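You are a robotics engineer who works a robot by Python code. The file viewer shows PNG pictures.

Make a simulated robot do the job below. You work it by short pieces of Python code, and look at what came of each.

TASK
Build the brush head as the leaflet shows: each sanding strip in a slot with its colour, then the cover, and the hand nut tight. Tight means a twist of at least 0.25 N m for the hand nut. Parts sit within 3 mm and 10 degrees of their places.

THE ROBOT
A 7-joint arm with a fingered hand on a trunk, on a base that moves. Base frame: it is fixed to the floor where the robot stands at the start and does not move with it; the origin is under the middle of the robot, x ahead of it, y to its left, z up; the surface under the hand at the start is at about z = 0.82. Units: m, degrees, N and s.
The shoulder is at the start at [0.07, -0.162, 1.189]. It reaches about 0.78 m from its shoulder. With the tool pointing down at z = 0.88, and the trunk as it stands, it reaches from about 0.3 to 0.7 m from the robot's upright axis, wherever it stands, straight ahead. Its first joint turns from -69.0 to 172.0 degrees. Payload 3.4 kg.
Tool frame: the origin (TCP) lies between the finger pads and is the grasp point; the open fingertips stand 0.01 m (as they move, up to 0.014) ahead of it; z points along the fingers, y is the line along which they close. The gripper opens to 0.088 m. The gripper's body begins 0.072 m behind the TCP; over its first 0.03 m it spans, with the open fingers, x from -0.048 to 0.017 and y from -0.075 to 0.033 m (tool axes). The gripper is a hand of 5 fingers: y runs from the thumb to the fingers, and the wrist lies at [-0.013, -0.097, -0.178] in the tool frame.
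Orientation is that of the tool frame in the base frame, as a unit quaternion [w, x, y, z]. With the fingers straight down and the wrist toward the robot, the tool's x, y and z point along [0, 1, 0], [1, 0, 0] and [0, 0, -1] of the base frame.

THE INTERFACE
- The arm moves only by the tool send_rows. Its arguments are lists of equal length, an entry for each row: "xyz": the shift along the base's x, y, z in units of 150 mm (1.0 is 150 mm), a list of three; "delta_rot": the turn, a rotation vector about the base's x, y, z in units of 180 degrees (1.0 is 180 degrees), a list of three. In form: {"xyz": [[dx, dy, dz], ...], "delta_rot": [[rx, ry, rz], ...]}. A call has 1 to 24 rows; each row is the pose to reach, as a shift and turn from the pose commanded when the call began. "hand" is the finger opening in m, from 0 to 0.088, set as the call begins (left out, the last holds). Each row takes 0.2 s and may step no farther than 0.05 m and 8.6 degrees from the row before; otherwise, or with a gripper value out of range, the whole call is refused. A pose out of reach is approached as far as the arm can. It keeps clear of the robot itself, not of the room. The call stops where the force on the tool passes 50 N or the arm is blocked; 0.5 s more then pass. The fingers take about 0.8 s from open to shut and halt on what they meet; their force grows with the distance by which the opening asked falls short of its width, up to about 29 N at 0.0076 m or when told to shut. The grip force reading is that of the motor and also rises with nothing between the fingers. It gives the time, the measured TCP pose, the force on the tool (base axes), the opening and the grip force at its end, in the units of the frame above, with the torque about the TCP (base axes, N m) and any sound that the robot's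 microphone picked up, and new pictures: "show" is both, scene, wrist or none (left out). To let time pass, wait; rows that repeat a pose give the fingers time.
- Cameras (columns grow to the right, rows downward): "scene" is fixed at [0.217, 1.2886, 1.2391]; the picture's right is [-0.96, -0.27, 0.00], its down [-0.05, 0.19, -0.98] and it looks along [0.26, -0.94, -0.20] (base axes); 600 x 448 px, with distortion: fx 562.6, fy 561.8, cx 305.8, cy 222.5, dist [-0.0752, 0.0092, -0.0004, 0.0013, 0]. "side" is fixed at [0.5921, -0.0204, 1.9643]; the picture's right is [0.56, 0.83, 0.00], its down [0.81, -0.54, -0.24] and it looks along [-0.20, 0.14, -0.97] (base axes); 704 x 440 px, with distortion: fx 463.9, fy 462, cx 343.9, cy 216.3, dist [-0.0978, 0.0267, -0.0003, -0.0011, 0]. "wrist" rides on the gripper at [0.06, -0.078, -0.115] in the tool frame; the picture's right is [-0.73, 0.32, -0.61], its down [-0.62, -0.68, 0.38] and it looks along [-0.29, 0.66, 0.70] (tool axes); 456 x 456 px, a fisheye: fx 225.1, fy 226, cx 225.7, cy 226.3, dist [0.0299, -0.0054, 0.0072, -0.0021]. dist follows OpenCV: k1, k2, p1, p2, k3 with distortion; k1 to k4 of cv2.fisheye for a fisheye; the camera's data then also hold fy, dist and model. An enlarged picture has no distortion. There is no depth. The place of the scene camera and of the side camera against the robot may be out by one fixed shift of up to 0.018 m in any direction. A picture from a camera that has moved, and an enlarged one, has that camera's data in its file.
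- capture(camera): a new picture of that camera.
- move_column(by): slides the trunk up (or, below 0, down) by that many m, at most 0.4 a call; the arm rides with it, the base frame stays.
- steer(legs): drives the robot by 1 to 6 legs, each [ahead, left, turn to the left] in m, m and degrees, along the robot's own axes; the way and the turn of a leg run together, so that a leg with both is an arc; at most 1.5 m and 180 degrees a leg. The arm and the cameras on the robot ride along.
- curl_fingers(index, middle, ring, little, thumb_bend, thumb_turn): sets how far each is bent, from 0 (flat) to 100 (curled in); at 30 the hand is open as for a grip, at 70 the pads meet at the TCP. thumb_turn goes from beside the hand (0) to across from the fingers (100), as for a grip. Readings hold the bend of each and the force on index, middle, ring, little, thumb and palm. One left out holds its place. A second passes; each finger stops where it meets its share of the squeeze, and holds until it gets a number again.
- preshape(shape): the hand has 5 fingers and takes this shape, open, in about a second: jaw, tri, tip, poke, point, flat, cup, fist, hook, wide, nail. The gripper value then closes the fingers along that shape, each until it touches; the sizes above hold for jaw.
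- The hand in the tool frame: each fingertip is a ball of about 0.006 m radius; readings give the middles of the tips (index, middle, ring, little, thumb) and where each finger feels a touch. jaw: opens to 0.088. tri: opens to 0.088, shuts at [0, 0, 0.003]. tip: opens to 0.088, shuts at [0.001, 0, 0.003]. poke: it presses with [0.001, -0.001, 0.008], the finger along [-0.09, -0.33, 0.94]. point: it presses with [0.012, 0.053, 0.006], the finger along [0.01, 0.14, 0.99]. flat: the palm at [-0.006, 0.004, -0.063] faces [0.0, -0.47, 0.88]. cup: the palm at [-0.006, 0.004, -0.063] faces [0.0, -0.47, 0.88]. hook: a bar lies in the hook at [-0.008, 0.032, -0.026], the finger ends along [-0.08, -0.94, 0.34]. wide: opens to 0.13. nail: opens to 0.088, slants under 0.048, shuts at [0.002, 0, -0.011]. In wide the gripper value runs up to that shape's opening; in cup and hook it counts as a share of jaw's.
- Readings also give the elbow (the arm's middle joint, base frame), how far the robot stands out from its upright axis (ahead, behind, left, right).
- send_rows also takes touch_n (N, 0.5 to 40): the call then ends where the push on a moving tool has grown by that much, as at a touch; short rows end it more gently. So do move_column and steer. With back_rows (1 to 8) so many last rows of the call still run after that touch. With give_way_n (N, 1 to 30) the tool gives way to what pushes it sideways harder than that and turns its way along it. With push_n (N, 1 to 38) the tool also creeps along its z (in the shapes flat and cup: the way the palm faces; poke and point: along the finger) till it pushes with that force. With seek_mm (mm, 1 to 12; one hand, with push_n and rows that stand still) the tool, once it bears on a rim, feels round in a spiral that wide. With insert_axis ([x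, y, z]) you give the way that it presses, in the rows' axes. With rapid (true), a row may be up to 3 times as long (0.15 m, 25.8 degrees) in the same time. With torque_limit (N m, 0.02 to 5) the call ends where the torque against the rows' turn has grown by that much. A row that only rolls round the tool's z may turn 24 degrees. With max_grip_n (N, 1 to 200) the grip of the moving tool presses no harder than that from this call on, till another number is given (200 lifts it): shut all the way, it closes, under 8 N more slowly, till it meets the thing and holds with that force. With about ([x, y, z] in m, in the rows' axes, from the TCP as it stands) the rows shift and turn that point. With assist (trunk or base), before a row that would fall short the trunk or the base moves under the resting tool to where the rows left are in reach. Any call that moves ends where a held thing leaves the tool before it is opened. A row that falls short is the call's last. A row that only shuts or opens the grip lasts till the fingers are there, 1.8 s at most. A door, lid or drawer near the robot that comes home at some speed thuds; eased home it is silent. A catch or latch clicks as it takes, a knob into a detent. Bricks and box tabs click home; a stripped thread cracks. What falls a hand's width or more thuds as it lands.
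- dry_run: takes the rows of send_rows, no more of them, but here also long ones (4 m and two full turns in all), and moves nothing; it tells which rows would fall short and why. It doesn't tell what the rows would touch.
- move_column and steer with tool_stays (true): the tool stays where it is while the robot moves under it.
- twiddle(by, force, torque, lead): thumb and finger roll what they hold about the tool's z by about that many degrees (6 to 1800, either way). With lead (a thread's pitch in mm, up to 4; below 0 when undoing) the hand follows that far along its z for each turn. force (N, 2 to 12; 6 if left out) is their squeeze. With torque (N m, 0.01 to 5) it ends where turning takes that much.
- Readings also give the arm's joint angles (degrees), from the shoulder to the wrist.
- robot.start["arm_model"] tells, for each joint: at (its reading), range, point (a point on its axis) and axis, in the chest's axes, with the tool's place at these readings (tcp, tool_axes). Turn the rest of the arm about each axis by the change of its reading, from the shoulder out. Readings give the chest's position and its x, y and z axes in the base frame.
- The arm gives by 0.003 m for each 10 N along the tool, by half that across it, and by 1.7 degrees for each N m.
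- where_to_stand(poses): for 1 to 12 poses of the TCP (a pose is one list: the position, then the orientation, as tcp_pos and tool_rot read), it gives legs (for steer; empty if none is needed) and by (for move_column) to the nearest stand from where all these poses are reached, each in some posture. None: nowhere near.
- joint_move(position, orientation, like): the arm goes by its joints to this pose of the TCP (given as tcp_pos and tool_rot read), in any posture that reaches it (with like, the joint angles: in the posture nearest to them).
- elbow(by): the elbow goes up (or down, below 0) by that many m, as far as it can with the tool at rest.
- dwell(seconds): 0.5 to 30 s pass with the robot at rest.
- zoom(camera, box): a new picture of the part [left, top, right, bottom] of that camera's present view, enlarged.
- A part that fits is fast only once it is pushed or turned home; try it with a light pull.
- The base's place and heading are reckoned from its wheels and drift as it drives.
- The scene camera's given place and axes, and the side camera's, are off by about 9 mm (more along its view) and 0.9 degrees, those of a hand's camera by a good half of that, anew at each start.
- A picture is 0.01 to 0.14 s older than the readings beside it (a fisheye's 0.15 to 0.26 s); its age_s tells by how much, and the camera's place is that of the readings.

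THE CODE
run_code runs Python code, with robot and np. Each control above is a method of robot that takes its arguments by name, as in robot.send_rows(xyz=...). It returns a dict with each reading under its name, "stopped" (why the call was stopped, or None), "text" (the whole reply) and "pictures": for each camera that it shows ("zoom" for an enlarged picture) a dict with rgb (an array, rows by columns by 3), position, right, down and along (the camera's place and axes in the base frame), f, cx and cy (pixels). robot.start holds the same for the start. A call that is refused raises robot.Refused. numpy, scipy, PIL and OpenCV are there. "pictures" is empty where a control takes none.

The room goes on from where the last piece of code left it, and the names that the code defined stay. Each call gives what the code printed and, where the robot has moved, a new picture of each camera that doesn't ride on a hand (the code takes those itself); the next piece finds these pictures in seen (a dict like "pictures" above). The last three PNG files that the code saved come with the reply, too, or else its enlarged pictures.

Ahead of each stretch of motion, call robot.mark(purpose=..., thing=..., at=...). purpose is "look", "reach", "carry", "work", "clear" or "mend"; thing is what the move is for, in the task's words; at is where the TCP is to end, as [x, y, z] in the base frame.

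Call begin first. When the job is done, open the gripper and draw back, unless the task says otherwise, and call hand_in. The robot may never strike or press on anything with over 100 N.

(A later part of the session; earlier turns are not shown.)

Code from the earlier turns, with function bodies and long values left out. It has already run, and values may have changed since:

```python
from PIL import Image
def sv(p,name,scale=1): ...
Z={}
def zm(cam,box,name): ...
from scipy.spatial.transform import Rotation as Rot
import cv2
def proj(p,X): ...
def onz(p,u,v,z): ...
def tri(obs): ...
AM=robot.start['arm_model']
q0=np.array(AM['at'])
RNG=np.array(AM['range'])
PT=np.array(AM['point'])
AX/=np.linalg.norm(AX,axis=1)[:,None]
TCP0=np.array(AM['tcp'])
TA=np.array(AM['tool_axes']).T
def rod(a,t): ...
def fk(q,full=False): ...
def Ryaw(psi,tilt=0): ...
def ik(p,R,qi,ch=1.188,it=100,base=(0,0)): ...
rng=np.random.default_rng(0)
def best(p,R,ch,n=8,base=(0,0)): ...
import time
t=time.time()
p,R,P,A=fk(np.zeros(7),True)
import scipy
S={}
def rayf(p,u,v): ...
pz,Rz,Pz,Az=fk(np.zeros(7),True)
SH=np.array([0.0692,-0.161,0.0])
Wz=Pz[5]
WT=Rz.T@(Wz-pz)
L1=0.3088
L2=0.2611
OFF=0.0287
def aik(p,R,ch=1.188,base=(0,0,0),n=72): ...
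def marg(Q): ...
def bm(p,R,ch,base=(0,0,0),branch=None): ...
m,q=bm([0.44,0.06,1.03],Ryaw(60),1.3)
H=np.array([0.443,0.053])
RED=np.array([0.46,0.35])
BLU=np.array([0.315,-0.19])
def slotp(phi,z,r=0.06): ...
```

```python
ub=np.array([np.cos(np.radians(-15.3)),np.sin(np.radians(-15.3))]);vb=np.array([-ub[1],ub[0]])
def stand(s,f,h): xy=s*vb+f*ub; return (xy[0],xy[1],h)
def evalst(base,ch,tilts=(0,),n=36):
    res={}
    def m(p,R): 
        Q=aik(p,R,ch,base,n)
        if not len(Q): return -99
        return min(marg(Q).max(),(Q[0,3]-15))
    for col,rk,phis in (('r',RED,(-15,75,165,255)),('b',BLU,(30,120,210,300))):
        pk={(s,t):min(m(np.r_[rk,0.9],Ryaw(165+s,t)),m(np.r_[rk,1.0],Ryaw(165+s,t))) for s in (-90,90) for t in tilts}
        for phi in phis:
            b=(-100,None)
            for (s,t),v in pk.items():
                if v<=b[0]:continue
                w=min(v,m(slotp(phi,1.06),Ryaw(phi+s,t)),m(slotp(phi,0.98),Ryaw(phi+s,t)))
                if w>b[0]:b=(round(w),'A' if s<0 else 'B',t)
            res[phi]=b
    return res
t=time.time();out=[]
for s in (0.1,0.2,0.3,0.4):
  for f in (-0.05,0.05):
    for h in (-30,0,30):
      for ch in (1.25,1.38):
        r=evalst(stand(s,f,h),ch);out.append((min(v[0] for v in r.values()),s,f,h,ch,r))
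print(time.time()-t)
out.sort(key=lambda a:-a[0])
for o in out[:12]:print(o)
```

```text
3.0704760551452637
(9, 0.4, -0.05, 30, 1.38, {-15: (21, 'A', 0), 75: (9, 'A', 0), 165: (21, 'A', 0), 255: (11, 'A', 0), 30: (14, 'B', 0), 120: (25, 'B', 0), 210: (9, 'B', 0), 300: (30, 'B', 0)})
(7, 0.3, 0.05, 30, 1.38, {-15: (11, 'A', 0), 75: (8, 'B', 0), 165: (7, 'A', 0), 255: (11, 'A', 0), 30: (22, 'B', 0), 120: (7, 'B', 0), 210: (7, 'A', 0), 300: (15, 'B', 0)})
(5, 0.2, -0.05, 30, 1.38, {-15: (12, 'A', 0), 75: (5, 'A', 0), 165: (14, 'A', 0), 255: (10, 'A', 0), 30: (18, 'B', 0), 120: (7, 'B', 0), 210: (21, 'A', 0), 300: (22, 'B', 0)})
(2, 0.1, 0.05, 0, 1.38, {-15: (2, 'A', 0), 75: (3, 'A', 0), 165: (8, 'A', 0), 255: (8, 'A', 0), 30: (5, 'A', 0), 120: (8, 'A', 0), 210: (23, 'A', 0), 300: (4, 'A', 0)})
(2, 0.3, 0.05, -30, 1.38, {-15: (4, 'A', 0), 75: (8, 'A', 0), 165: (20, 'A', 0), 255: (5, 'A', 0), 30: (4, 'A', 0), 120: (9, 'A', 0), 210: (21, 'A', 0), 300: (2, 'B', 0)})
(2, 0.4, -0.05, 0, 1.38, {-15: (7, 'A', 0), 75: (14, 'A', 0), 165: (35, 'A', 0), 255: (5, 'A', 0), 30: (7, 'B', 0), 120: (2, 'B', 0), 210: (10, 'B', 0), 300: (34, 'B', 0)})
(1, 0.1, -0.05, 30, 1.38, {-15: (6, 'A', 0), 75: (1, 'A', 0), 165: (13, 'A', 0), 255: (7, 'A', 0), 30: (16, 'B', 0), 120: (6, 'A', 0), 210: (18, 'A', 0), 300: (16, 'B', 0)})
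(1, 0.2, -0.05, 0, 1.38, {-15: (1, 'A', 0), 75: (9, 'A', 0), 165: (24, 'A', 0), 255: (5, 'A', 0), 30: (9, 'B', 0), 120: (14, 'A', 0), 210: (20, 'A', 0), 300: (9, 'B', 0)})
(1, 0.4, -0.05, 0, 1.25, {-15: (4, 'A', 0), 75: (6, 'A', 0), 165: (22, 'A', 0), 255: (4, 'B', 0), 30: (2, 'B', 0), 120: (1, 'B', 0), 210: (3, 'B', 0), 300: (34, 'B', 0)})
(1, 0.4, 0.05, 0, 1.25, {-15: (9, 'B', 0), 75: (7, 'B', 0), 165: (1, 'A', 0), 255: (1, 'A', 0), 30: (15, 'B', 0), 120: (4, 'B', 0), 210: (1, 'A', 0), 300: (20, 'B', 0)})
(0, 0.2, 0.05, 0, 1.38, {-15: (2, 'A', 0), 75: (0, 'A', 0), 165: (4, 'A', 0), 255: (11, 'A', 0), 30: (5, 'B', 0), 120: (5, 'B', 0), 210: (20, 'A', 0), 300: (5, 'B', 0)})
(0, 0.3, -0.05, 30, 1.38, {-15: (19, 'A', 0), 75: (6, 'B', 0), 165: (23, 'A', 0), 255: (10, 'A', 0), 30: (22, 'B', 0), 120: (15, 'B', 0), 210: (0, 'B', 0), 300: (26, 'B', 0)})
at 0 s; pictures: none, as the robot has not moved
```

```python
def aik2(p,R,ch,base,n=36):
    Q=aik(p,R,ch,base,n)
    if not len(Q): return Q,np.zeros(0)
    m=np.minimum(marg(Q),Q[:,3]-15);k=m>-5
    return Q[k],m[k]
def pathm(poses,ch,base,n=36,thr=40,ret=False):
    Qp=None;hist=[]
    for p,R in poses:
        Q,m=aik2(p,R,ch,base,n)
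        if not len(Q): return (-99,None) if ret else -99
        if Qp is None: v=m;bk=None
        else:
            D=np.abs(Q[:,None]-Qp[None]).max(-1);M=np.where(D<thr,vp[None],-99);bk=(M-D*1e-3).argmax(1);v=np.minimum(m,M.max(1))
        Qp,vp=Q,v;hist.append((Q,bk))
        if v.max()<-5: return (-99,None) if ret else -99
    if not ret: return vp.max()
    i=vp.argmax();tr=[]
    for Q,bk in hist[::-1]:
        tr.append(Q[i]); 
        if bk is not None:i=bk[i]
    return vp.max(),np.array(tr[::-1])
def mkpath(rk,phi,s,dirn,t=0):
    y0=165+s;d=(phi-165)%360
    if dirn<0:d-=360
    N=max(3,int(abs(d)/18)+1);a=np.r_[rk,1.0];b=slotp(phi,1.08)
    return [(np.r_[rk,0.9],Ryaw(y0,t))]+[(a+(b-a)*k/N,Ryaw(y0+d*k/N,t)) for k in range(N+1)]+[(slotp(phi,0.975),Ryaw(y0+d,t))]
def evalcol(rk,phis,base,ch,tilts=(0,),floor=-5):
    res={}
    for phi in phis:
        b=(-99,)
        for s in (-90,90):
            for t in tilts:
                e=[aik2(p,R,ch,base)[1] for p,R in [(np.r_[rk,0.9],Ryaw(165+s,t)),(slotp(phi,0.975),Ryaw(phi+s,t))]]
                if min(x.max() if len(x) else -99 for x in e)<=max(b[0],floor):continue
                for dirn in (1,-1):
                    d=(phi-165)%360-(360 if dirn<0 else 0)
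                    if abs(d)>230:continue
                    v=pathm(mkpath(rk,phi,s,dirn,t),ch,base)
                    if v>b[0]:b=(round(v),'A' if s<0 else 'B',d,t)
        res[phi]=b
        if b[0]<floor:break
    return res
t=time.time();outR=[];outB=[]
for s in (-0.1,0.0,0.1,0.2,0.3,0.4,0.5,0.6):
  for f in (-0.1,0,0.08):
    for h in (-30,0,30,55):
      for ch in (1.3,1.38,1.45):
        r=evalcol(RED,(-15,75,165,255),stand(s,f,h),ch);outR.append((min(v[0] for v in r.values()),s,f,h,ch,r))
        r=evalcol(BLU,(30,120,210,300),stand(s,f,h),ch);outB.append((min(v[0] for v in r.values()),s,f,h,ch,r))
print(time.time()-t)
for out in (outR,outB):
    out.sort(key=lambda a:-a[0])
    for o in out[:12]:print(o)
    print()
```

```text
54.65415358543396
(14, 0.6, -0.1, 30, 1.38, {-15: (22, 'A', -180, 0), 75: (32, 'A', -90, 0), 165: (14, 'B', 0, 0), 255: (14, 'B', 90, 0)})
(12, 0.6, -0.1, 30, 1.3, {-15: (14, 'A', -180, 0), 75: (20, 'A', -90, 0), 165: (14, 'B', 0, 0), 255: (12, 'B', 90, 0)})
(10, 0.1, -0.1, 55, 1.45, {-15: (10, 'A', -180, 0), 75: (14, 'A', -90, 0), 165: (17, 'A', 0, 0), 255: (11, 'A', 90, 0)})
(9, 0.2, -0.1, 55, 1.3, {-15: (11, 'A', 180, 0), 75: (10, 'B', -90, 0), 165: (12, 'A', 0, 0), 255: (9, 'A', 90, 0)})
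(8, 0.3, 0, 30, 1.45, {-15: (8, 'B', -180, 0), 75: (8, 'B', -90, 0), 165: (8, 'A', 0, 0), 255: (17, 'A', 90, 0)})
(7, 0.1, -0.1, 55, 1.3, {-15: (7, 'A', -180, 0), 75: (7, 'A', -90, 0), 165: (14, 'A', 0, 0), 255: (10, 'A', 90, 0)})
(7, 0.5, -0.1, 55, 1.45, {-15: (8, 'A', -180, 0), 75: (15, 'A', -90, 0), 165: (12, 'B', 0, 0), 255: (7, 'B', 90, 0)})
(6, 0.1, -0.1, 55, 1.38, {-15: (9, 'A', -180, 0), 75: (12, 'A', -90, 0), 165: (19, 'A', 0, 0), 255: (6, 'A', 90, 0)})
(6, 0.2, -0.1, 55, 1.38, {-15: (7, 'A', 180, 0), 75: (6, 'A', -90, 0), 165: (22, 'A', 0, 0), 255: (6, 'A', 90, 0)})
(6, 0.3, -0.1, 55, 1.3, {-15: (14, 'A', 180, 0), 75: (9, 'B', -90, 0), 165: (16, 'A', 0, 0), 255: (6, 'A', 90, 0)})
(5, 0.3, -0.1, 55, 1.38, {-15: (19, 'A', 180, 0), 75: (12, 'A', -90, 0), 165: (15, 'A', 0, 0), 255: (5, 'A', 90, 0)})
(5, 0.6, 0, 30, 1.45, {-15: (25, 'A', 180, 0), 75: (22, 'A', -90, 0), 165: (5, 'B', 0, 0), 255: (5, 'B', 90, 0)})

(10, 0.1, -0.1, 55, 1.45, {30: (10, 'B', 225, 0), 120: (12, 'B', -45, 0), 210: (15, 'B', 45, 0), 300: (21, 'B', -225, 0)})
(8, -0.1, 0.08, 55, 1.45, {30: (8, 'B', -135, 0), 120: (8, 'B', -45, 0), 210: (11, 'A', 45, 0), 300: (8, 'B', -225, 0)})
(7, -0.1, -0.1, 55, 1.45, {30: (7, 'A', -135, 0), 120: (7, 'A', -45, 0), 210: (16, 'A', 45, 0), 300: (13, 'B', 135, 0)})
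(7, -0.1, 0.08, 30, 1.45, {30: (7, 'B', -135, 0), 120: (8, 'A', -45, 0), 210: (14, 'A', 45, 0), 300: (7, 'B', -225, 0)})
(7, 0.2, -0.1, 30, 1.45, {30: (11, 'B', 225, 0), 120: (14, 'B', -45, 0), 210: (7, 'B', 45, 0), 300: (8, 'B', 135, 0)})
(6, 0.0, -0.1, 55, 1.3, {30: (8, 'A', 225, 0), 120: (6, 'A', -45, 0), 210: (21, 'A', 45, 0), 300: (13, 'B', -225, 0)})
(6, 0.0, -0.1, 55, 1.38, {30: (11, 'A', 225, 0), 120: (6, 'B', -45, 0), 210: (14, 'A', 45, 0), 300: (23, 'B', -225, 0)})
(6, 0.1, -0.1, 30, 1.45, {30: (6, 'B', 225, 0), 120: (7, 'A', -45, 0), 210: (9, 'A', 45, 0), 300: (10, 'B', 135, 0)})
(6, 0.1, -0.1, 55, 1.38, {30: (16, 'B', -135, 0), 120: (10, 'B', -45, 0), 210: (6, 'B', 45, 0), 300: (19, 'B', -225, 0)})
(6, 0.3, 0.08, -30, 1.45, {30: (6, 'B', 225, 0), 120: (6, 'A', -45, 0), 210: (20, 'A', 45, 0), 300: (6, 'B', 135, 0)})
(5, -0.1, 0.08, 0, 1.38, {30: (5, 'B', -135, 0), 120: (8, 'A', -45, 0), 210: (8, 'A', 45, 0), 300: (5, 'B', -225, 0)})
(5, 0.0, -0.1, 55, 1.45, {30: (8, 'B', 225, 0), 120: (5, 'B', -45, 0), 210: (10, 'A', 45, 0), 300: (10, 'B', 135, 0)})
at 0 s; pictures: none, as the robot has not moved
```

```python
def R_of(r): 
    w,x,y,z=r['tool_rot'];return Rot.from_quat([x,y,z,w]).as_matrix()
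def quat(R): 
    x,y,z,w=Rot.from_matrix(R).as_quat();return [w,x,y,z]
cur=robot.start
def dry(poses,ch=None,base=None,st=None):
    st=st or cur
    p0=np.array(st['tcp_pos']);R0=R_of(st);xyz=[];rot=[]
    b0=st['robot x, y, heading'];c0=st['chest position']
    for p,R in poses:
        p=np.array(p,float)
        if base is not None:
            Rb=rod([0,0,1],np.radians(b0[2]-base[2]));p=Rb@(p-[base[0],base[1],ch])+[b0[0],b0[1],c0[2]];R=Rb@R
        xyz.append(((p-p0)/0.15).tolist());rot.append((Rot.from_matrix(R@R0.T).as_rotvec()/np.pi).tolist())
    return robot.dry_run(xyz=xyz,delta_rot=rot)
b=stand(0.1,-0.1,55)
for phi,dirn in ((-15,-1),(75,-1),(255,1)):
    P_=mkpath(RED,phi,-90,dirn)
    r=dry([P_[1]]+P_,1.45,b);print(r['text'],'\n');print(pathm(P_,1.45,b,ret=True)[1].round())
print(r.keys())
```

```text
every row is in reach
fingertips at the last pose, as now bent (base frame): [[0.21, -0.535, 0.711], [0.205, -0.523, 0.71], [0.2, -0.509, 0.713], [0.198, -0.496, 0.729], [0.302, -0.498, 0.712]] 

[[  56.    0.  124.   54.  -30.  -56. -121.]
 [  77.   -3.  132.   82.  -41.  -65. -130.]
 [  78.   -5.  133.   91.  -32.  -63. -126.]
 [  80.   -7.  134.   98.  -23.  -58. -119.]
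 [  81.   -8.  135.  103.  -17.  -53. -111.]
 [  82.   -9.  135.  106.  -13.  -45. -101.]
 [  83.   -9.  135.  108.  -12.  -36.  -89.]
 [  78.  -13.  126.  107.  -28.  -29.  -54.]
 [  79.  -11.  125.  106.  -50.  -23.  -23.]
 [  79.   -8.  123.  103.  -80.  -24.   16.]
 [  59.  -10.   96.   98.  -83.  -55.   45.]
 [  65.   -3.  102.   93.  -96.  -57.   61.]
 [  64.    5.  100.   86. -100.  -68.   75.]
 [  51.    8.  102.   66.  -95.  -66.   90.]]
every row is in reach
fingertips at the last pose, as now bent (base frame): [[0.312, -0.482, 0.711], [0.3, -0.488, 0.71], [0.286, -0.493, 0.713], [0.273, -0.495, 0.729], [0.275, -0.391, 0.712]] 

[[  56.    0.  124.   54.  -30.  -56. -121.]
 [  77.   -3.  132.   82.  -41.  -65. -130.]
 [  79.   -5.  133.   94.  -32.  -66. -128.]
 [  80.   -5.  133.  103.  -25.  -65. -123.]
 [  81.   -6.  133.  111.  -19.  -64. -116.]
 [  82.   -5.  133.  116.  -16.  -60. -107.]
 [  76.   -9.  125.  120.  -16.  -58.  -87.]
 [  77.   -7.  124.  123.  -19.  -53.  -75.]
 [  62.   -7.  128.  104.   -8.  -44.  -72.]]
every row is in reach
fingertips at the last pose, as now bent (base frame): [[0.157, -0.433, 0.711], [0.17, -0.428, 0.71], [0.183, -0.423, 0.713], [0.196, -0.421, 0.729], [0.195, -0.525, 0.712]] 

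[[  15.   24.   -3.   54. -126.   43.  131.]
 [  10.   26.    5.   82. -136.   62.  148.]
 [   7.   56.  -23.   85. -100.   44.  141.]
 [  11.   72.  -41.   85.  -67.   38.  110.]
 [  -4.   76.  -28.   84.  -57.   50.   87.]
 [  -6.   85.  -34.   82.  -44.   57.   64.]
 [ -26.   92.  -24.   80.  -37.   63.   43.]
 [ -21.   98.  -40.   79.  -34.   66.   24.]
 [  11.   76.  -65.   58.  -46.   70.   23.]]
dict_keys(['stopped', 'text', 'every row is in reach', 'fingertips at the last pose, as now bent (base frame)', 'pictures'])
at 0 s; pictures: scene, side
```

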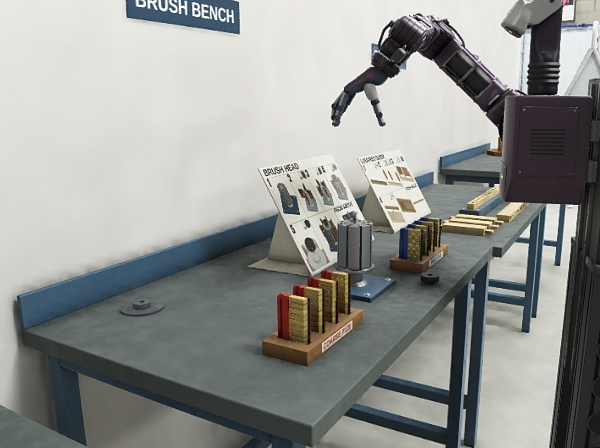

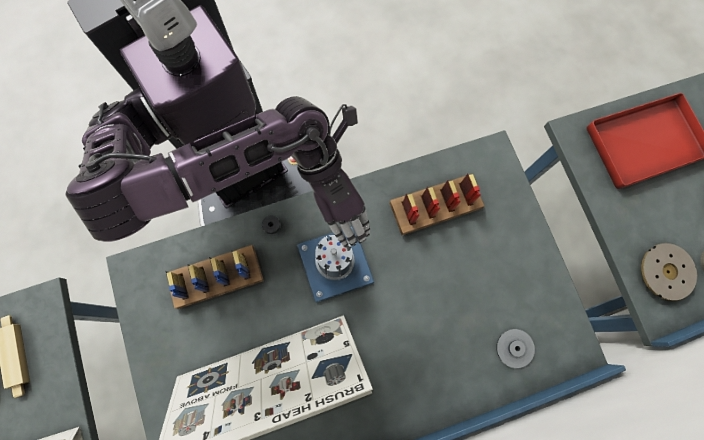

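```python
def short(r):
    t=r['text'].split('fingertips at')[0].strip();return t
def coarse(rk,phi,s,dirn,t=0):
    y0=165+s;d=(phi-165)%360
    if dirn<0:d-=360
    N=max(1,int(np.ceil(abs(d)/60)));a=np.r_[rk,1.0];b=slotp(phi,1.08)
    pre=[(a+[0,0,0.1],Ryaw(y0/2,t))]
    return pre+[(a,Ryaw(y0,t)),(np.r_[rk,0.9],Ryaw(y0,t))]+[(a+(b-a)*k/N,Ryaw(y0+d*k/N,t)) for k in range(N+1)]+[(slotp(phi,0.975),Ryaw(y0+d,t))]
t=time.time()
for b,ch in ((stand(0.15,0.05,0),1.38),(stand(0.3,0.0,0),1.38)):
  print(b,ch)
  for phi,dirn in ((-15,-1),(-15,1),(75,-1),(165,1),(255,1)):
    r=dry(coarse(RED,phi,-90,dirn),ch,b);print(phi,dirn,round(pathm(mkpath(RED,phi,-90,dirn),ch,b)),short(r))
print(time.time()-t)
```

```text
(np.float64(0.08780882841769586), np.float64(0.13148996027040105), 0) 1.38
-15 -1 2 would fall short: row 7, 8 (row 7: joint 6, 7 at its end (1 is at the shoulder); short by 0.072 m and 40.0 degrees; another posture of the arm reaches the last pose; with assist the robot looks for a place from which the rows are in reach)
-15 1 2 would fall short: row 6, 7, 8 (row 6: joint 2, 7 at its end (1 is at the shoulder); short by 0.032 m and 89.0 degrees; another posture of the arm reaches the last pose; with assist the robot looks for a place from which the rows are in reach)
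75 -1 0 every row is in reach
165 1 3 every row is in reach
255 1 13 every row is in reach
(np.float64(0.07916191498961188), np.float64(0.2893672255373394), 0) 1.38
-15 -1 -3 would fall short: row 7, 8 (row 7: joint 3, 7 at its end (1 is at the shoulder); short by 0.005 m and 3.0 degrees; another posture of the arm reaches the last pose; with assist the robot looks for a place from which the rows are in reach)
-15 1 -3 would fall short: row 6 (row 6: joint 3 at its end (1 is at the shoulder); short by 0.089 m and 248.0 degrees; another posture of the arm reaches the last pose; with assist the robot looks for a place from which the rows are in reach)
75 -1 2 every row is in reach
165 1 14 every row is in reach
255 1 -1 every row is in reach
4.269109010696411
at 0 s; pictures: scene, side
```

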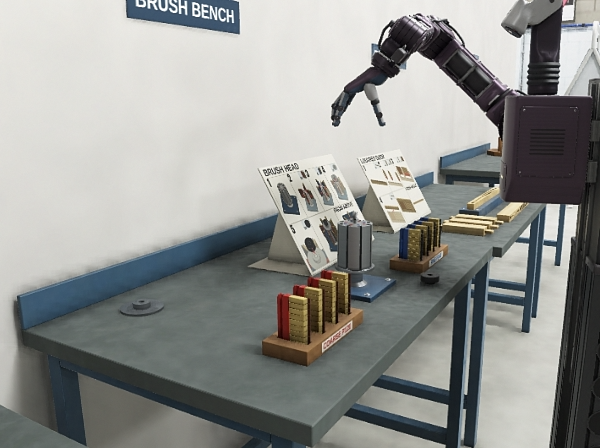

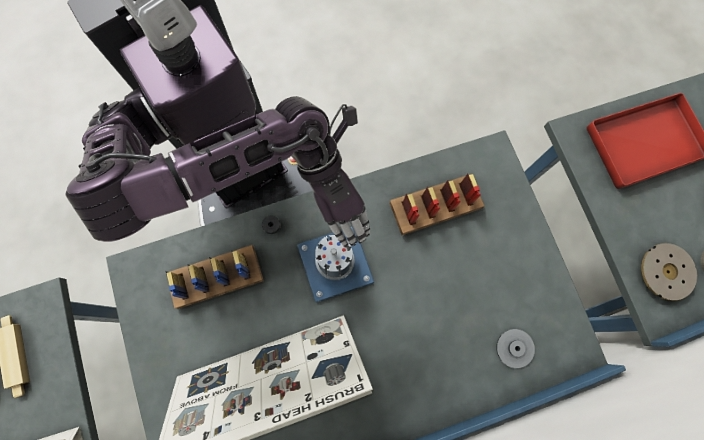

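```python
def aik2(p,R,ch,base,n=36):
    Q=aik(p,R,ch,base,n)
    if not len(Q): return Q,np.zeros(0)
    m=np.minimum(marg(Q),Q[:,3]-15);k=(m>-2)&(Q[:,5]<0)&(Q[:,1]<88)
    return Q[k],m[k]
def emax(p,R,ch,base):
    m=aik2(p,R,ch,base)[1];return m.max() if len(m) else -99
import itertools
ST=[(s,f,h,ch) for s in (-0.2,-0.1,0.0,0.1,0.2,0.3,0.4,0.5) for f in (-0.1,0,0.1) for h in (-45,-15,15,45) for ch in (1.36,1.45)]
TL=(-20,0,20)
t=time.time();TAB={}
for st in ST:
    b=stand(*st[:3]);ch=st[3]
    for tl in TL:
        for s in (-90,90):
            for nm,rk,phis in (('r',RED,(-15,75,165,255)),('b',BLU,(30,120,210,300))):
                R=Ryaw(165+s,tl);TAB[st,tl,s,nm]=min(emax(np.r_[rk,0.9],R,ch,b),emax(np.r_[rk,1.0],R,ch,b))
                for phi in phis:
                    R=Ryaw(phi+s,tl);TAB[st,tl,s,phi]=min(emax(slotp(phi,1.07),R,ch,b),emax(slotp(phi,0.975),R,ch,b))
print(time.time()-t)
for nm,phis in (('r',(-15,75,165,255)),('b',(30,120,210,300))):
    for phi in phis:
        L=sorted([(round(min(TAB[st,tl,s,nm],TAB[st,tl,s,phi])),st,tl,'A' if s<0 else 'B') for st in ST for tl in TL for s in (-90,90)],key=lambda a:-a[0])
        print(nm,phi,L[:6])
```

```text
31.833678722381592
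r -15 [(33, (0.5, -0.1, 15, 1.45), 0, 'A'), (32, (0.4, -0.1, 45, 1.45), 20, 'A'), (32, (0.5, -0.1, 15, 1.36), 0, 'A'), (30, (0.3, -0.1, 45, 1.45), 0, 'A'), (29, (0.2, -0.1, 45, 1.36), 0, 'A'), (29, (0.2, -0.1, 45, 1.45), 0, 'A')]
r 75 [(34, (0.5, -0.1, -15, 1.45), 0, 'A'), (34, (0.5, 0, -15, 1.45), 20, 'A'), (32, (0.5, -0.1, -15, 1.36), 0, 'A'), (31, (0.5, 0, -45, 1.36), 0, 'A'), (30, (0.4, -0.1, 15, 1.45), 20, 'A'), (27, (0.4, -0.1, 15, 1.45), 0, 'A')]
r 165 [(39, (0.3, -0.1, 15, 1.45), 0, 'A'), (39, (0.4, -0.1, -15, 1.36), -20, 'A'), (38, (0.4, -0.1, -15, 1.45), -20, 'A'), (37, (0.4, 0, -15, 1.45), 0, 'A'), (33, (0.5, 0, -45, 1.36), -20, 'A'), (33, (0.5, 0, -45, 1.45), -20, 'A')]
r 255 [(25, (0.0, 0, 45, 1.45), -20, 'A'), (25, (0.0, 0.1, 45, 1.45), 0, 'A'), (23, (0.5, -0.1, 45, 1.45), -20, 'B'), (22, (0.5, -0.1, 45, 1.36), -20, 'B'), (21, (0.0, 0.1, 45, 1.45), -20, 'A'), (21, (0.4, 0, 15, 1.36), 20, 'A')]
b 30 [(31, (0.3, 0, 15, 1.45), -20, 'B'), (25, (0.0, -0.1, 45, 1.36), -20, 'B'), (25, (0.2, -0.1, 15, 1.36), -20, 'B'), (25, (0.2, -0.1, 15, 1.45), -20, 'B'), (25, (0.3, 0, 15, 1.36), -20, 'B'), (24, (0.1, -0.1, 45, 1.45), -20, 'B')]
b 120 [(37, (-0.1, 0, 15, 1.45), 20, 'A'), (36, (-0.2, -0.1, 45, 1.45), 20, 'A'), (35, (-0.2, 0, 45, 1.45), 20, 'A'), (34, (-0.1, -0.1, 15, 1.36), 20, 'A'), (33, (0.1, -0.1, -15, 1.36), 0, 'A'), (32, (-0.1, -0.1, 15, 1.45), 0, 'A')]
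b 210 [(39, (0.0, -0.1, 15, 1.45), -20, 'A'), (38, (0.1, 0, -15, 1.45), -20, 'A'), (38, (0.2, 0, -15, 1.45), -20, 'A'), (36, (-0.1, -0.1, 15, 1.45), -20, 'A'), (32, (0.0, 0, -15, 1.45), -20, 'A'), (32, (0.2, 0.1, -45, 1.45), -20, 'A')]
b 300 [(35, (0.5, 0, -15, 1.36), 0, 'B'), (35, (0.5, 0.1, -15, 1.45), 0, 'B'), (33, (0.3, -0.1, 15, 1.45), 0, 'B'), (30, (0.3, -0.1, 15, 1.45), 20, 'B'), (28, (0.3, -0.1, 15, 1.36), 20, 'B'), (27, (0.2, -0.1, 15, 1.45), -20, 'B')]
at 0 s; pictures: none, as the robot has not moved
```

```python
ST=[(s,f,h,ch) for s in np.round(np.arange(0,0.56,0.07),2) for f in (-0.15,-0.1,-0.05,0,0.05) for h in (-15,0,15,30,45) for ch in (1.36,1.44)]
RK={'r':[RED+vb*0.048*k for k in (-1.5,-0.5,0.5,1.5)],'b':[BLU+vb*0.048*k for k in (-1.5,-0.5,0.5,1.5)]}
PH={'r':(-15,75,165,255),'b':(30,120,210,300)}
t=time.time();T2={}
for st in ST:
    b=stand(*st[:3]);ch=st[3]
    for s in (-90,90):
        for nm in 'rb':
            R=Ryaw(165+s)
            for j in range(4):
                T2[st,s,nm,j]=min(emax(np.r_[RK[nm][j],0.9],R,ch,b),emax(np.r_[RK[nm][j],1.0],R,ch,b))
            for phi in PH[nm]:
                R=Ryaw(phi+s);T2[st,s,phi]=min(emax(slotp(phi,1.07),R,ch,b),emax(slotp(phi,0.975),R,ch,b))
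print(time.time()-t)
def sc(st,nm,phi,j): return max((min(T2[st,s,nm,j],T2[st,s,phi]),s) for s in (-90,90))
for nm in 'rb':
    L=[]
    for st in ST:
        L.append((max((min(sc(st,nm,phi,j)[0] for phi,j in zip(PH[nm],pm)),pm) for pm in itertools.permutations(range(4))),st))
    L.sort(key=lambda a:-a[0][0])
    for (v,pm),st in L[:10]:print(nm,round(v),st,[(phi,j,round(sc(st,nm,phi,j)[0]),sc(st,nm,phi,j)[1]) for phi,j in zip(PH[nm],pm)])
```

```text
45.50770163536072
r 20 (np.float64(0.49), -0.15, 45, 1.44) [(-15, 3, 20, -90), (75, 2, 22, -90), (165, 1, 22, 90), (255, 0, 20, 90)]
r 18 (np.float64(0.42), -0.15, 45, 1.36) [(-15, 3, 29, -90), (75, 2, 20, -90), (165, 1, 18, 90), (255, 0, 21, 90)]
r 17 (np.float64(0.42), -0.15, 45, 1.44) [(-15, 3, 31, -90), (75, 2, 23, -90), (165, 1, 17, 90), (255, 0, 21, 90)]
r 16 (np.float64(0.49), -0.1, 45, 1.44) [(-15, 3, 24, -90), (75, 2, 21, -90), (165, 1, 16, 90), (255, 0, 18, 90)]
r 16 (np.float64(0.49), -0.15, 45, 1.36) [(-15, 3, 18, -90), (75, 2, 16, -90), (165, 1, 22, 90), (255, 0, 16, 90)]
r 14 (np.float64(0.35), -0.15, 45, 1.36) [(-15, 3, 30, -90), (75, 2, 20, -90), (165, 1, 14, 90), (255, 0, 16, 90)]
r 14 (np.float64(0.35), -0.15, 45, 1.44) [(-15, 3, 30, -90), (75, 2, 17, -90), (165, 1, 14, 90), (255, 0, 16, 90)]
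r 12 (np.float64(0.28), -0.15, 45, 1.36) [(-15, 3, 31, -90), (75, 2, 17, -90), (165, 1, 12, 90), (255, 0, 14, 90)]
r 12 (np.float64(0.28), -0.15, 45, 1.44) [(-15, 3, 31, -90), (75, 2, 15, -90), (165, 1, 12, 90), (255, 0, 13, 90)]
r 12 (np.float64(0.21), -0.15, 45, 1.44) [(-15, 3, 26, -90), (75, 2, 21, -90), (165, 1, 12, -90), (255, 0, 12, 90)]
b 15 (np.float64(0.07), -0.05, 30, 1.44) [(30, 1, 16, 90), (120, 3, 16, -90), (210, 2, 15, -90), (300, 0, 18, 90)]
b 14 (np.float64(0.0), -0.15, 45, 1.44) [(30, 3, 15, -90), (120, 2, 18, -90), (210, 1, 14, -90), (300, 0, 30, 90)]
b 14 (np.float64(0.14), -0.05, 15, 1.44) [(30, 1, 14, 90), (120, 3, 17, -90), (210, 2, 22, -90), (300, 0, 20, 90)]
b 13 (np.float64(0.0), -0.05, 45, 1.44) [(30, 1, 16, 90), (120, 3, 17, -90), (210, 2, 13, -90), (300, 0, 18, 90)]
b 13 (np.float64(0.21), -0.05, 15, 1.44) [(30, 2, 17, 90), (120, 3, 13, -90), (210, 1, 15, -90), (300, 0, 28, 90)]
b 13 (np.float64(0.14), -0.1, 30, 1.44) [(30, 1, 15, 90), (120, 3, 18, -90), (210, 2, 13, -90), (300, 0, 30, 90)]
b 13 (np.float64(0.21), -0.15, 30, 1.36) [(30, 3, 13, -90), (120, 2, 14, -90), (210, 1, 14, 90), (300, 0, 24, 90)]
b 13 (np.float64(0.21), -0.1, 45, 1.44) [(30, 3, 13, 90), (120, 2, 18, 90), (210, 1, 13, 90), (300, 0, 20, 90)]
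b 13 (np.float64(0.14), -0.1, 15, 1.36) [(30, 1, 13, 90), (120, 3, 17, -90), (210, 2, 16, -90), (300, 0, 23, 90)]
b 12 (np.float64(0.21), -0.05, 0, 1.44) [(30, 1, 12, 90), (120, 3, 20, -90), (210, 2, 23, -90), (300, 0, 18, 90)]
at 0 s; pictures: none, as the robot has not moved
```

```python
def projf(p,X):
    X=np.atleast_2d(X).astype(float);d=X-np.array(p['position']);c=np.stack([d@np.array(p['right']),d@np.array(p['down']),d@np.array(p['along'])],1)
    K=np.array([[p['f'],0,p['cx']],[0,p.get('fy',p['f']),p['cy']],[0,0,1.]])
    if p.get('model')=='fisheye': return cv2.fisheye.projectPoints(c[None],np.zeros(3),np.zeros(3),K,np.array(p['dist']))[0][0]
    return cv2.projectPoints(c,np.zeros(3),np.zeros(3),K,np.array(p.get('dist',np.zeros(5)),float))[0][:,0]
def zq(cam,box,name):
    p=robot.zoom(camera=cam,box=[int(round(b)) for b in box])['pictures']['zoom'];Z[name]=p;return p
def grid(name,out,scale=2,crop=None,step=50):
    p=Z[name] if isinstance(name,str) else name
    im=np.asarray(p['rgb']);x0,y0,x1,y1=crop or (0,0,im.shape[1],im.shape[0])
    im=cv2.resize(im[y0:y1,x0:x1],None,fx=scale,fy=scale,interpolation=cv2.INTER_CUBIC).copy()
    for x in range((x0+step-1)//step*step,x1,step):
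        X=int((x-x0+.5)*scale);cv2.line(im,(X,0),(X,8),(0,255,0),1);cv2.putText(im,str(x),(X+2,20),0,0.4,(0,255,0),1)
    for y in range((y0+step-1)//step*step,y1,step):
        Y=int((y-y0+.5)*scale);cv2.line(im,(0,Y),(8,Y),(0,255,0),1);cv2.putText(im,str(y),(10,Y+4),0,0.4,(0,255,0),1)
    Image.fromarray(im).save(out)
zq('scene',[268,285,330,350],'c_r1');grid('c_r1','a.png')
zq('scene',[330,212,385,278],'c_h1');grid('c_h1','b.png')
zq('wrist',[25,215,75,265],'w_r1');grid('w_r1','c.png')
for n in ['c_r1','c_h1','w_r1']:print(Z[n]['f'])
```

```text
3833.3
3794.0
1066.0
at 0 s; pictures: a.png, b.png, c.png
```

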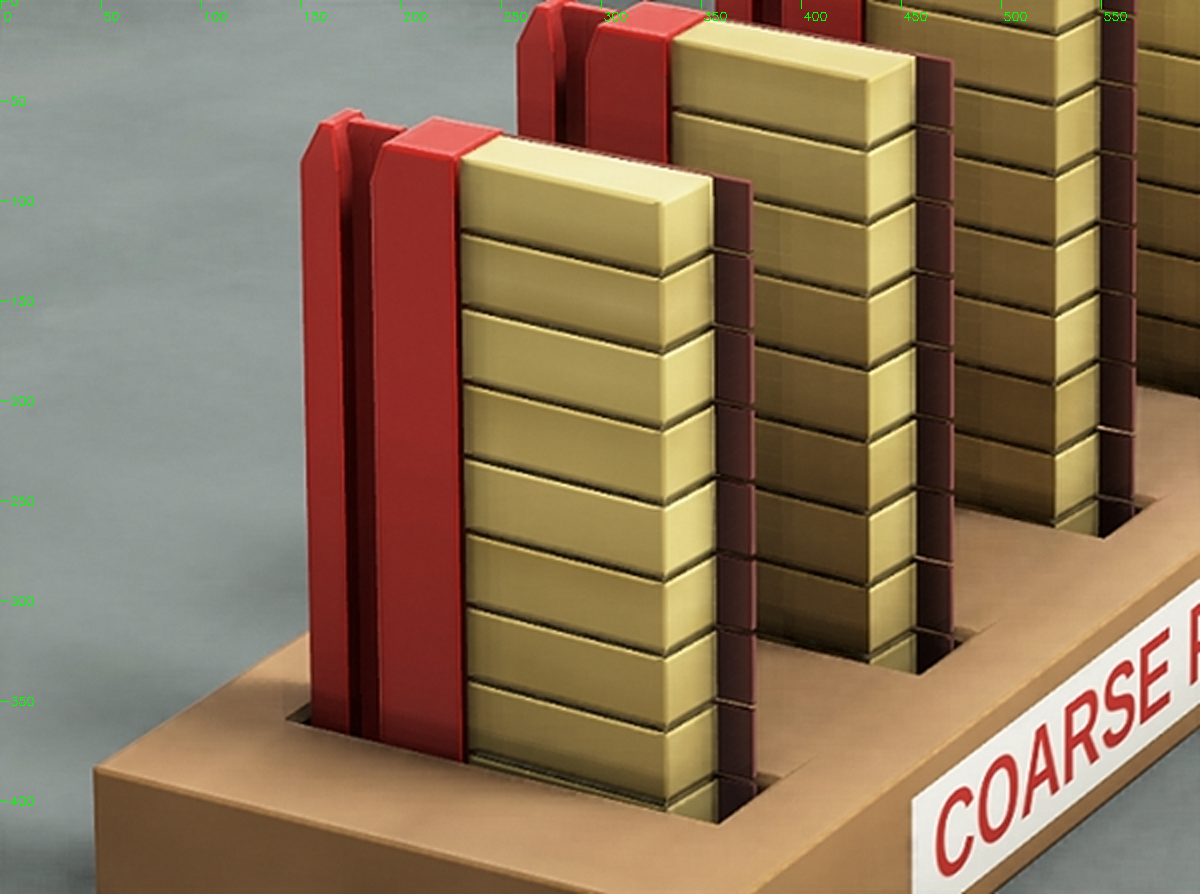

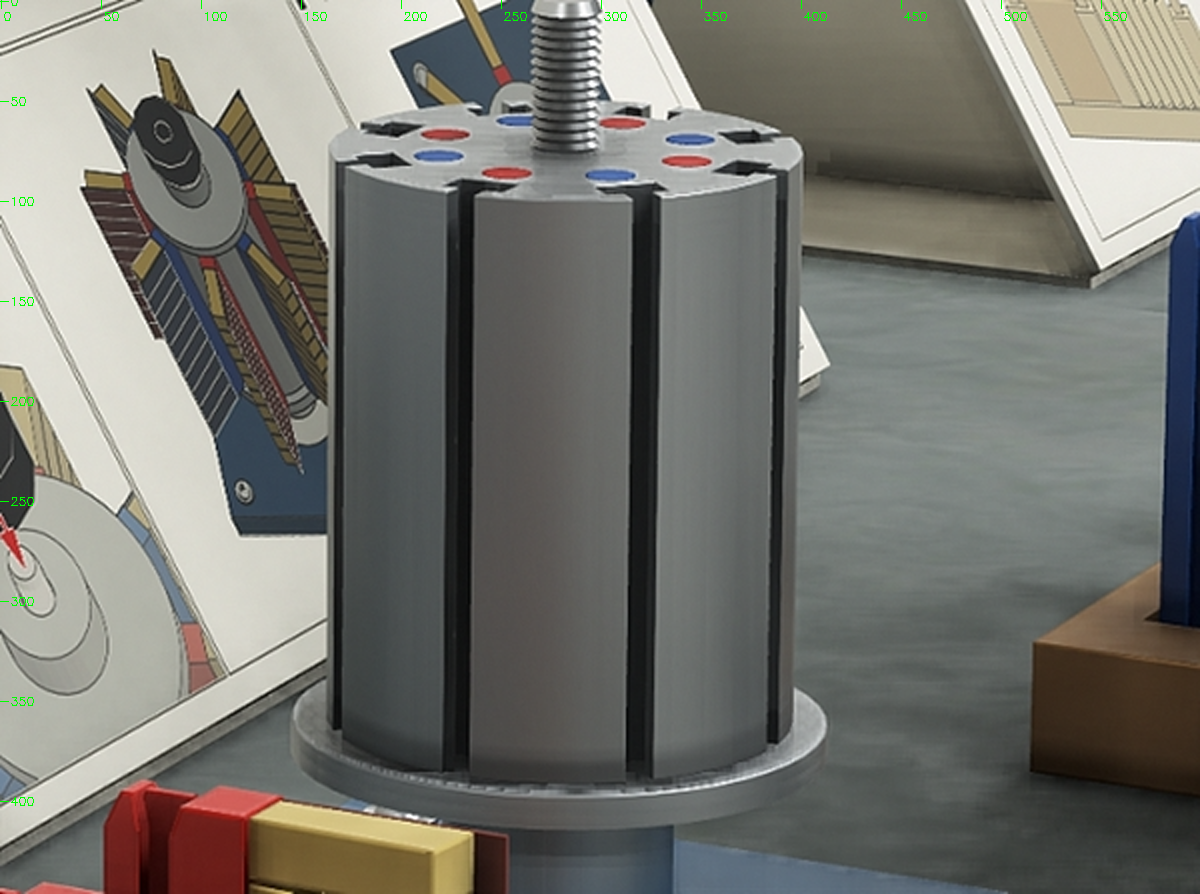

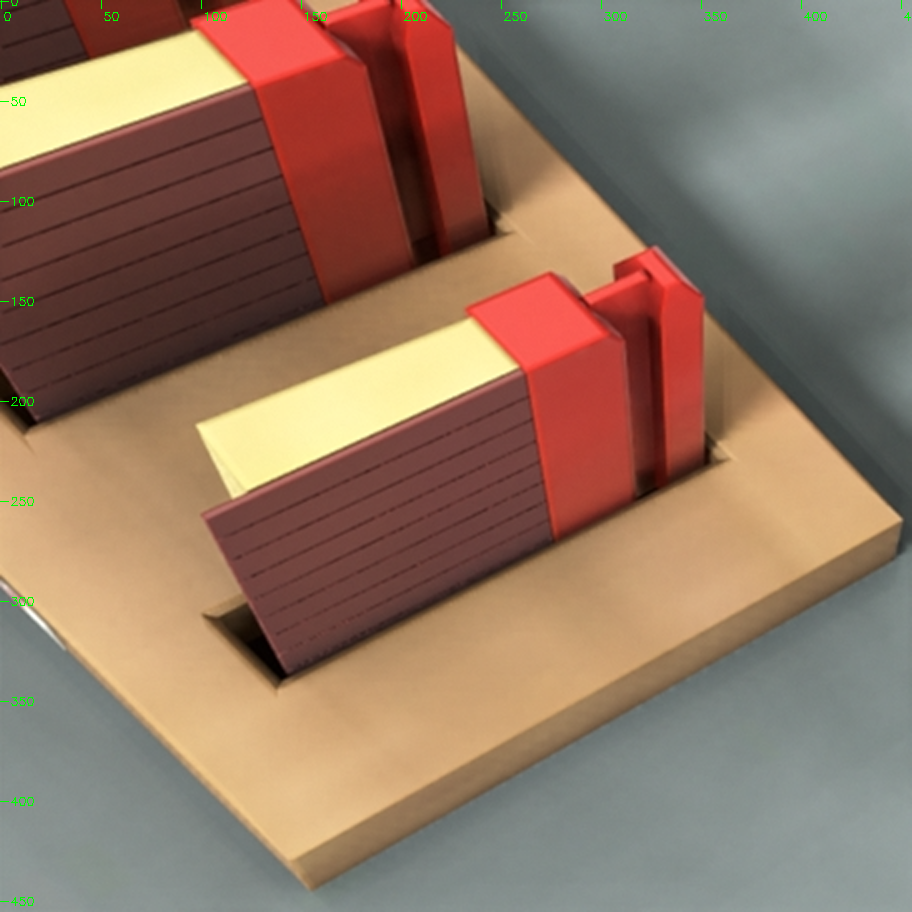

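```python
def dots(p,minA=25):
    im=np.asarray(p['rgb']).astype(float);R,G,B=im[...,0],im[...,1],im[...,2];out=[]
    for col,s in (('r',R-(G+B)/2),('b',B-(R+G)/2)):
        m=(s>45).astype(np.uint8);n,lab,stt,cen=cv2.connectedComponentsWithStats(m)
        for i in range(1,n):
            if stt[i,4]<minA or stt[i,4]>6000:continue
            mm=cv2.dilate((lab==i).astype(np.uint8),np.ones((5,5),np.uint8))>0
            pk=np.percentile(s[lab==i],60);w=np.clip((s-0.15*pk)/(0.7*pk),0,1)*mm;ys,xs=np.nonzero(w);ww=w[ys,xs]
            c=np.array([(xs*ww).sum(),(ys*ww).sum()])/ww.sum();C=np.cov(np.stack([xs,ys]),aweights=ww)
            fill=ww.sum()/(4*np.pi*np.sqrt(max(np.linalg.det(C),1e-9)))
            if fill>0.93: out.append((col,c[0],c[1],ww.sum(),fill))
    return out
zq('wrist',[138,275,184,335],'w_h1')
for n in ['s_hub2','c_h1','w_h1']:
    print(n);[print('  ',d[0],np.round(d[1:],2)) for d in dots(Z[n])]
grid('w_h1','a.png')
zq('side',[385,168,490,238],'s_r');grid('s_r','b.png')
zq('side',[160,240,270,312],'s_b');grid('s_b','c.png')
```

```text
s_hub2
   r [316.13 124.91 738.73   0.99]
   r [423.42 177.7  743.69   0.99]
   r [261.58 231.44 754.93   0.99]
   r [369.38 285.2  755.81   0.99]
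   b [380.72 129.32 755.13   0.99]
   b [266.76 167.01 765.47   0.99]
   b [418.86 242.2  770.44   0.99]
   b [304.06 280.47 781.11   0.99]
c_h1
   r [252.96  86.06 114.26   0.94]
w_h1
   r [151.85 153.41 995.69   0.99]
   r [280.77 153.06 832.96   0.99]
   r [276.83 291.83 949.47   0.99]
   r [ 142.69  300.22 1128.22    0.99]
   b [219.11 125.12 910.67   0.99]
   b [304.09 220.35 879.42   0.99]
   b [ 118.27  226.28 1123.45    0.99]
   b [ 210.28  326.92 1083.87    0.99]
at 0 s; pictures: a.png, b.png, c.png
```

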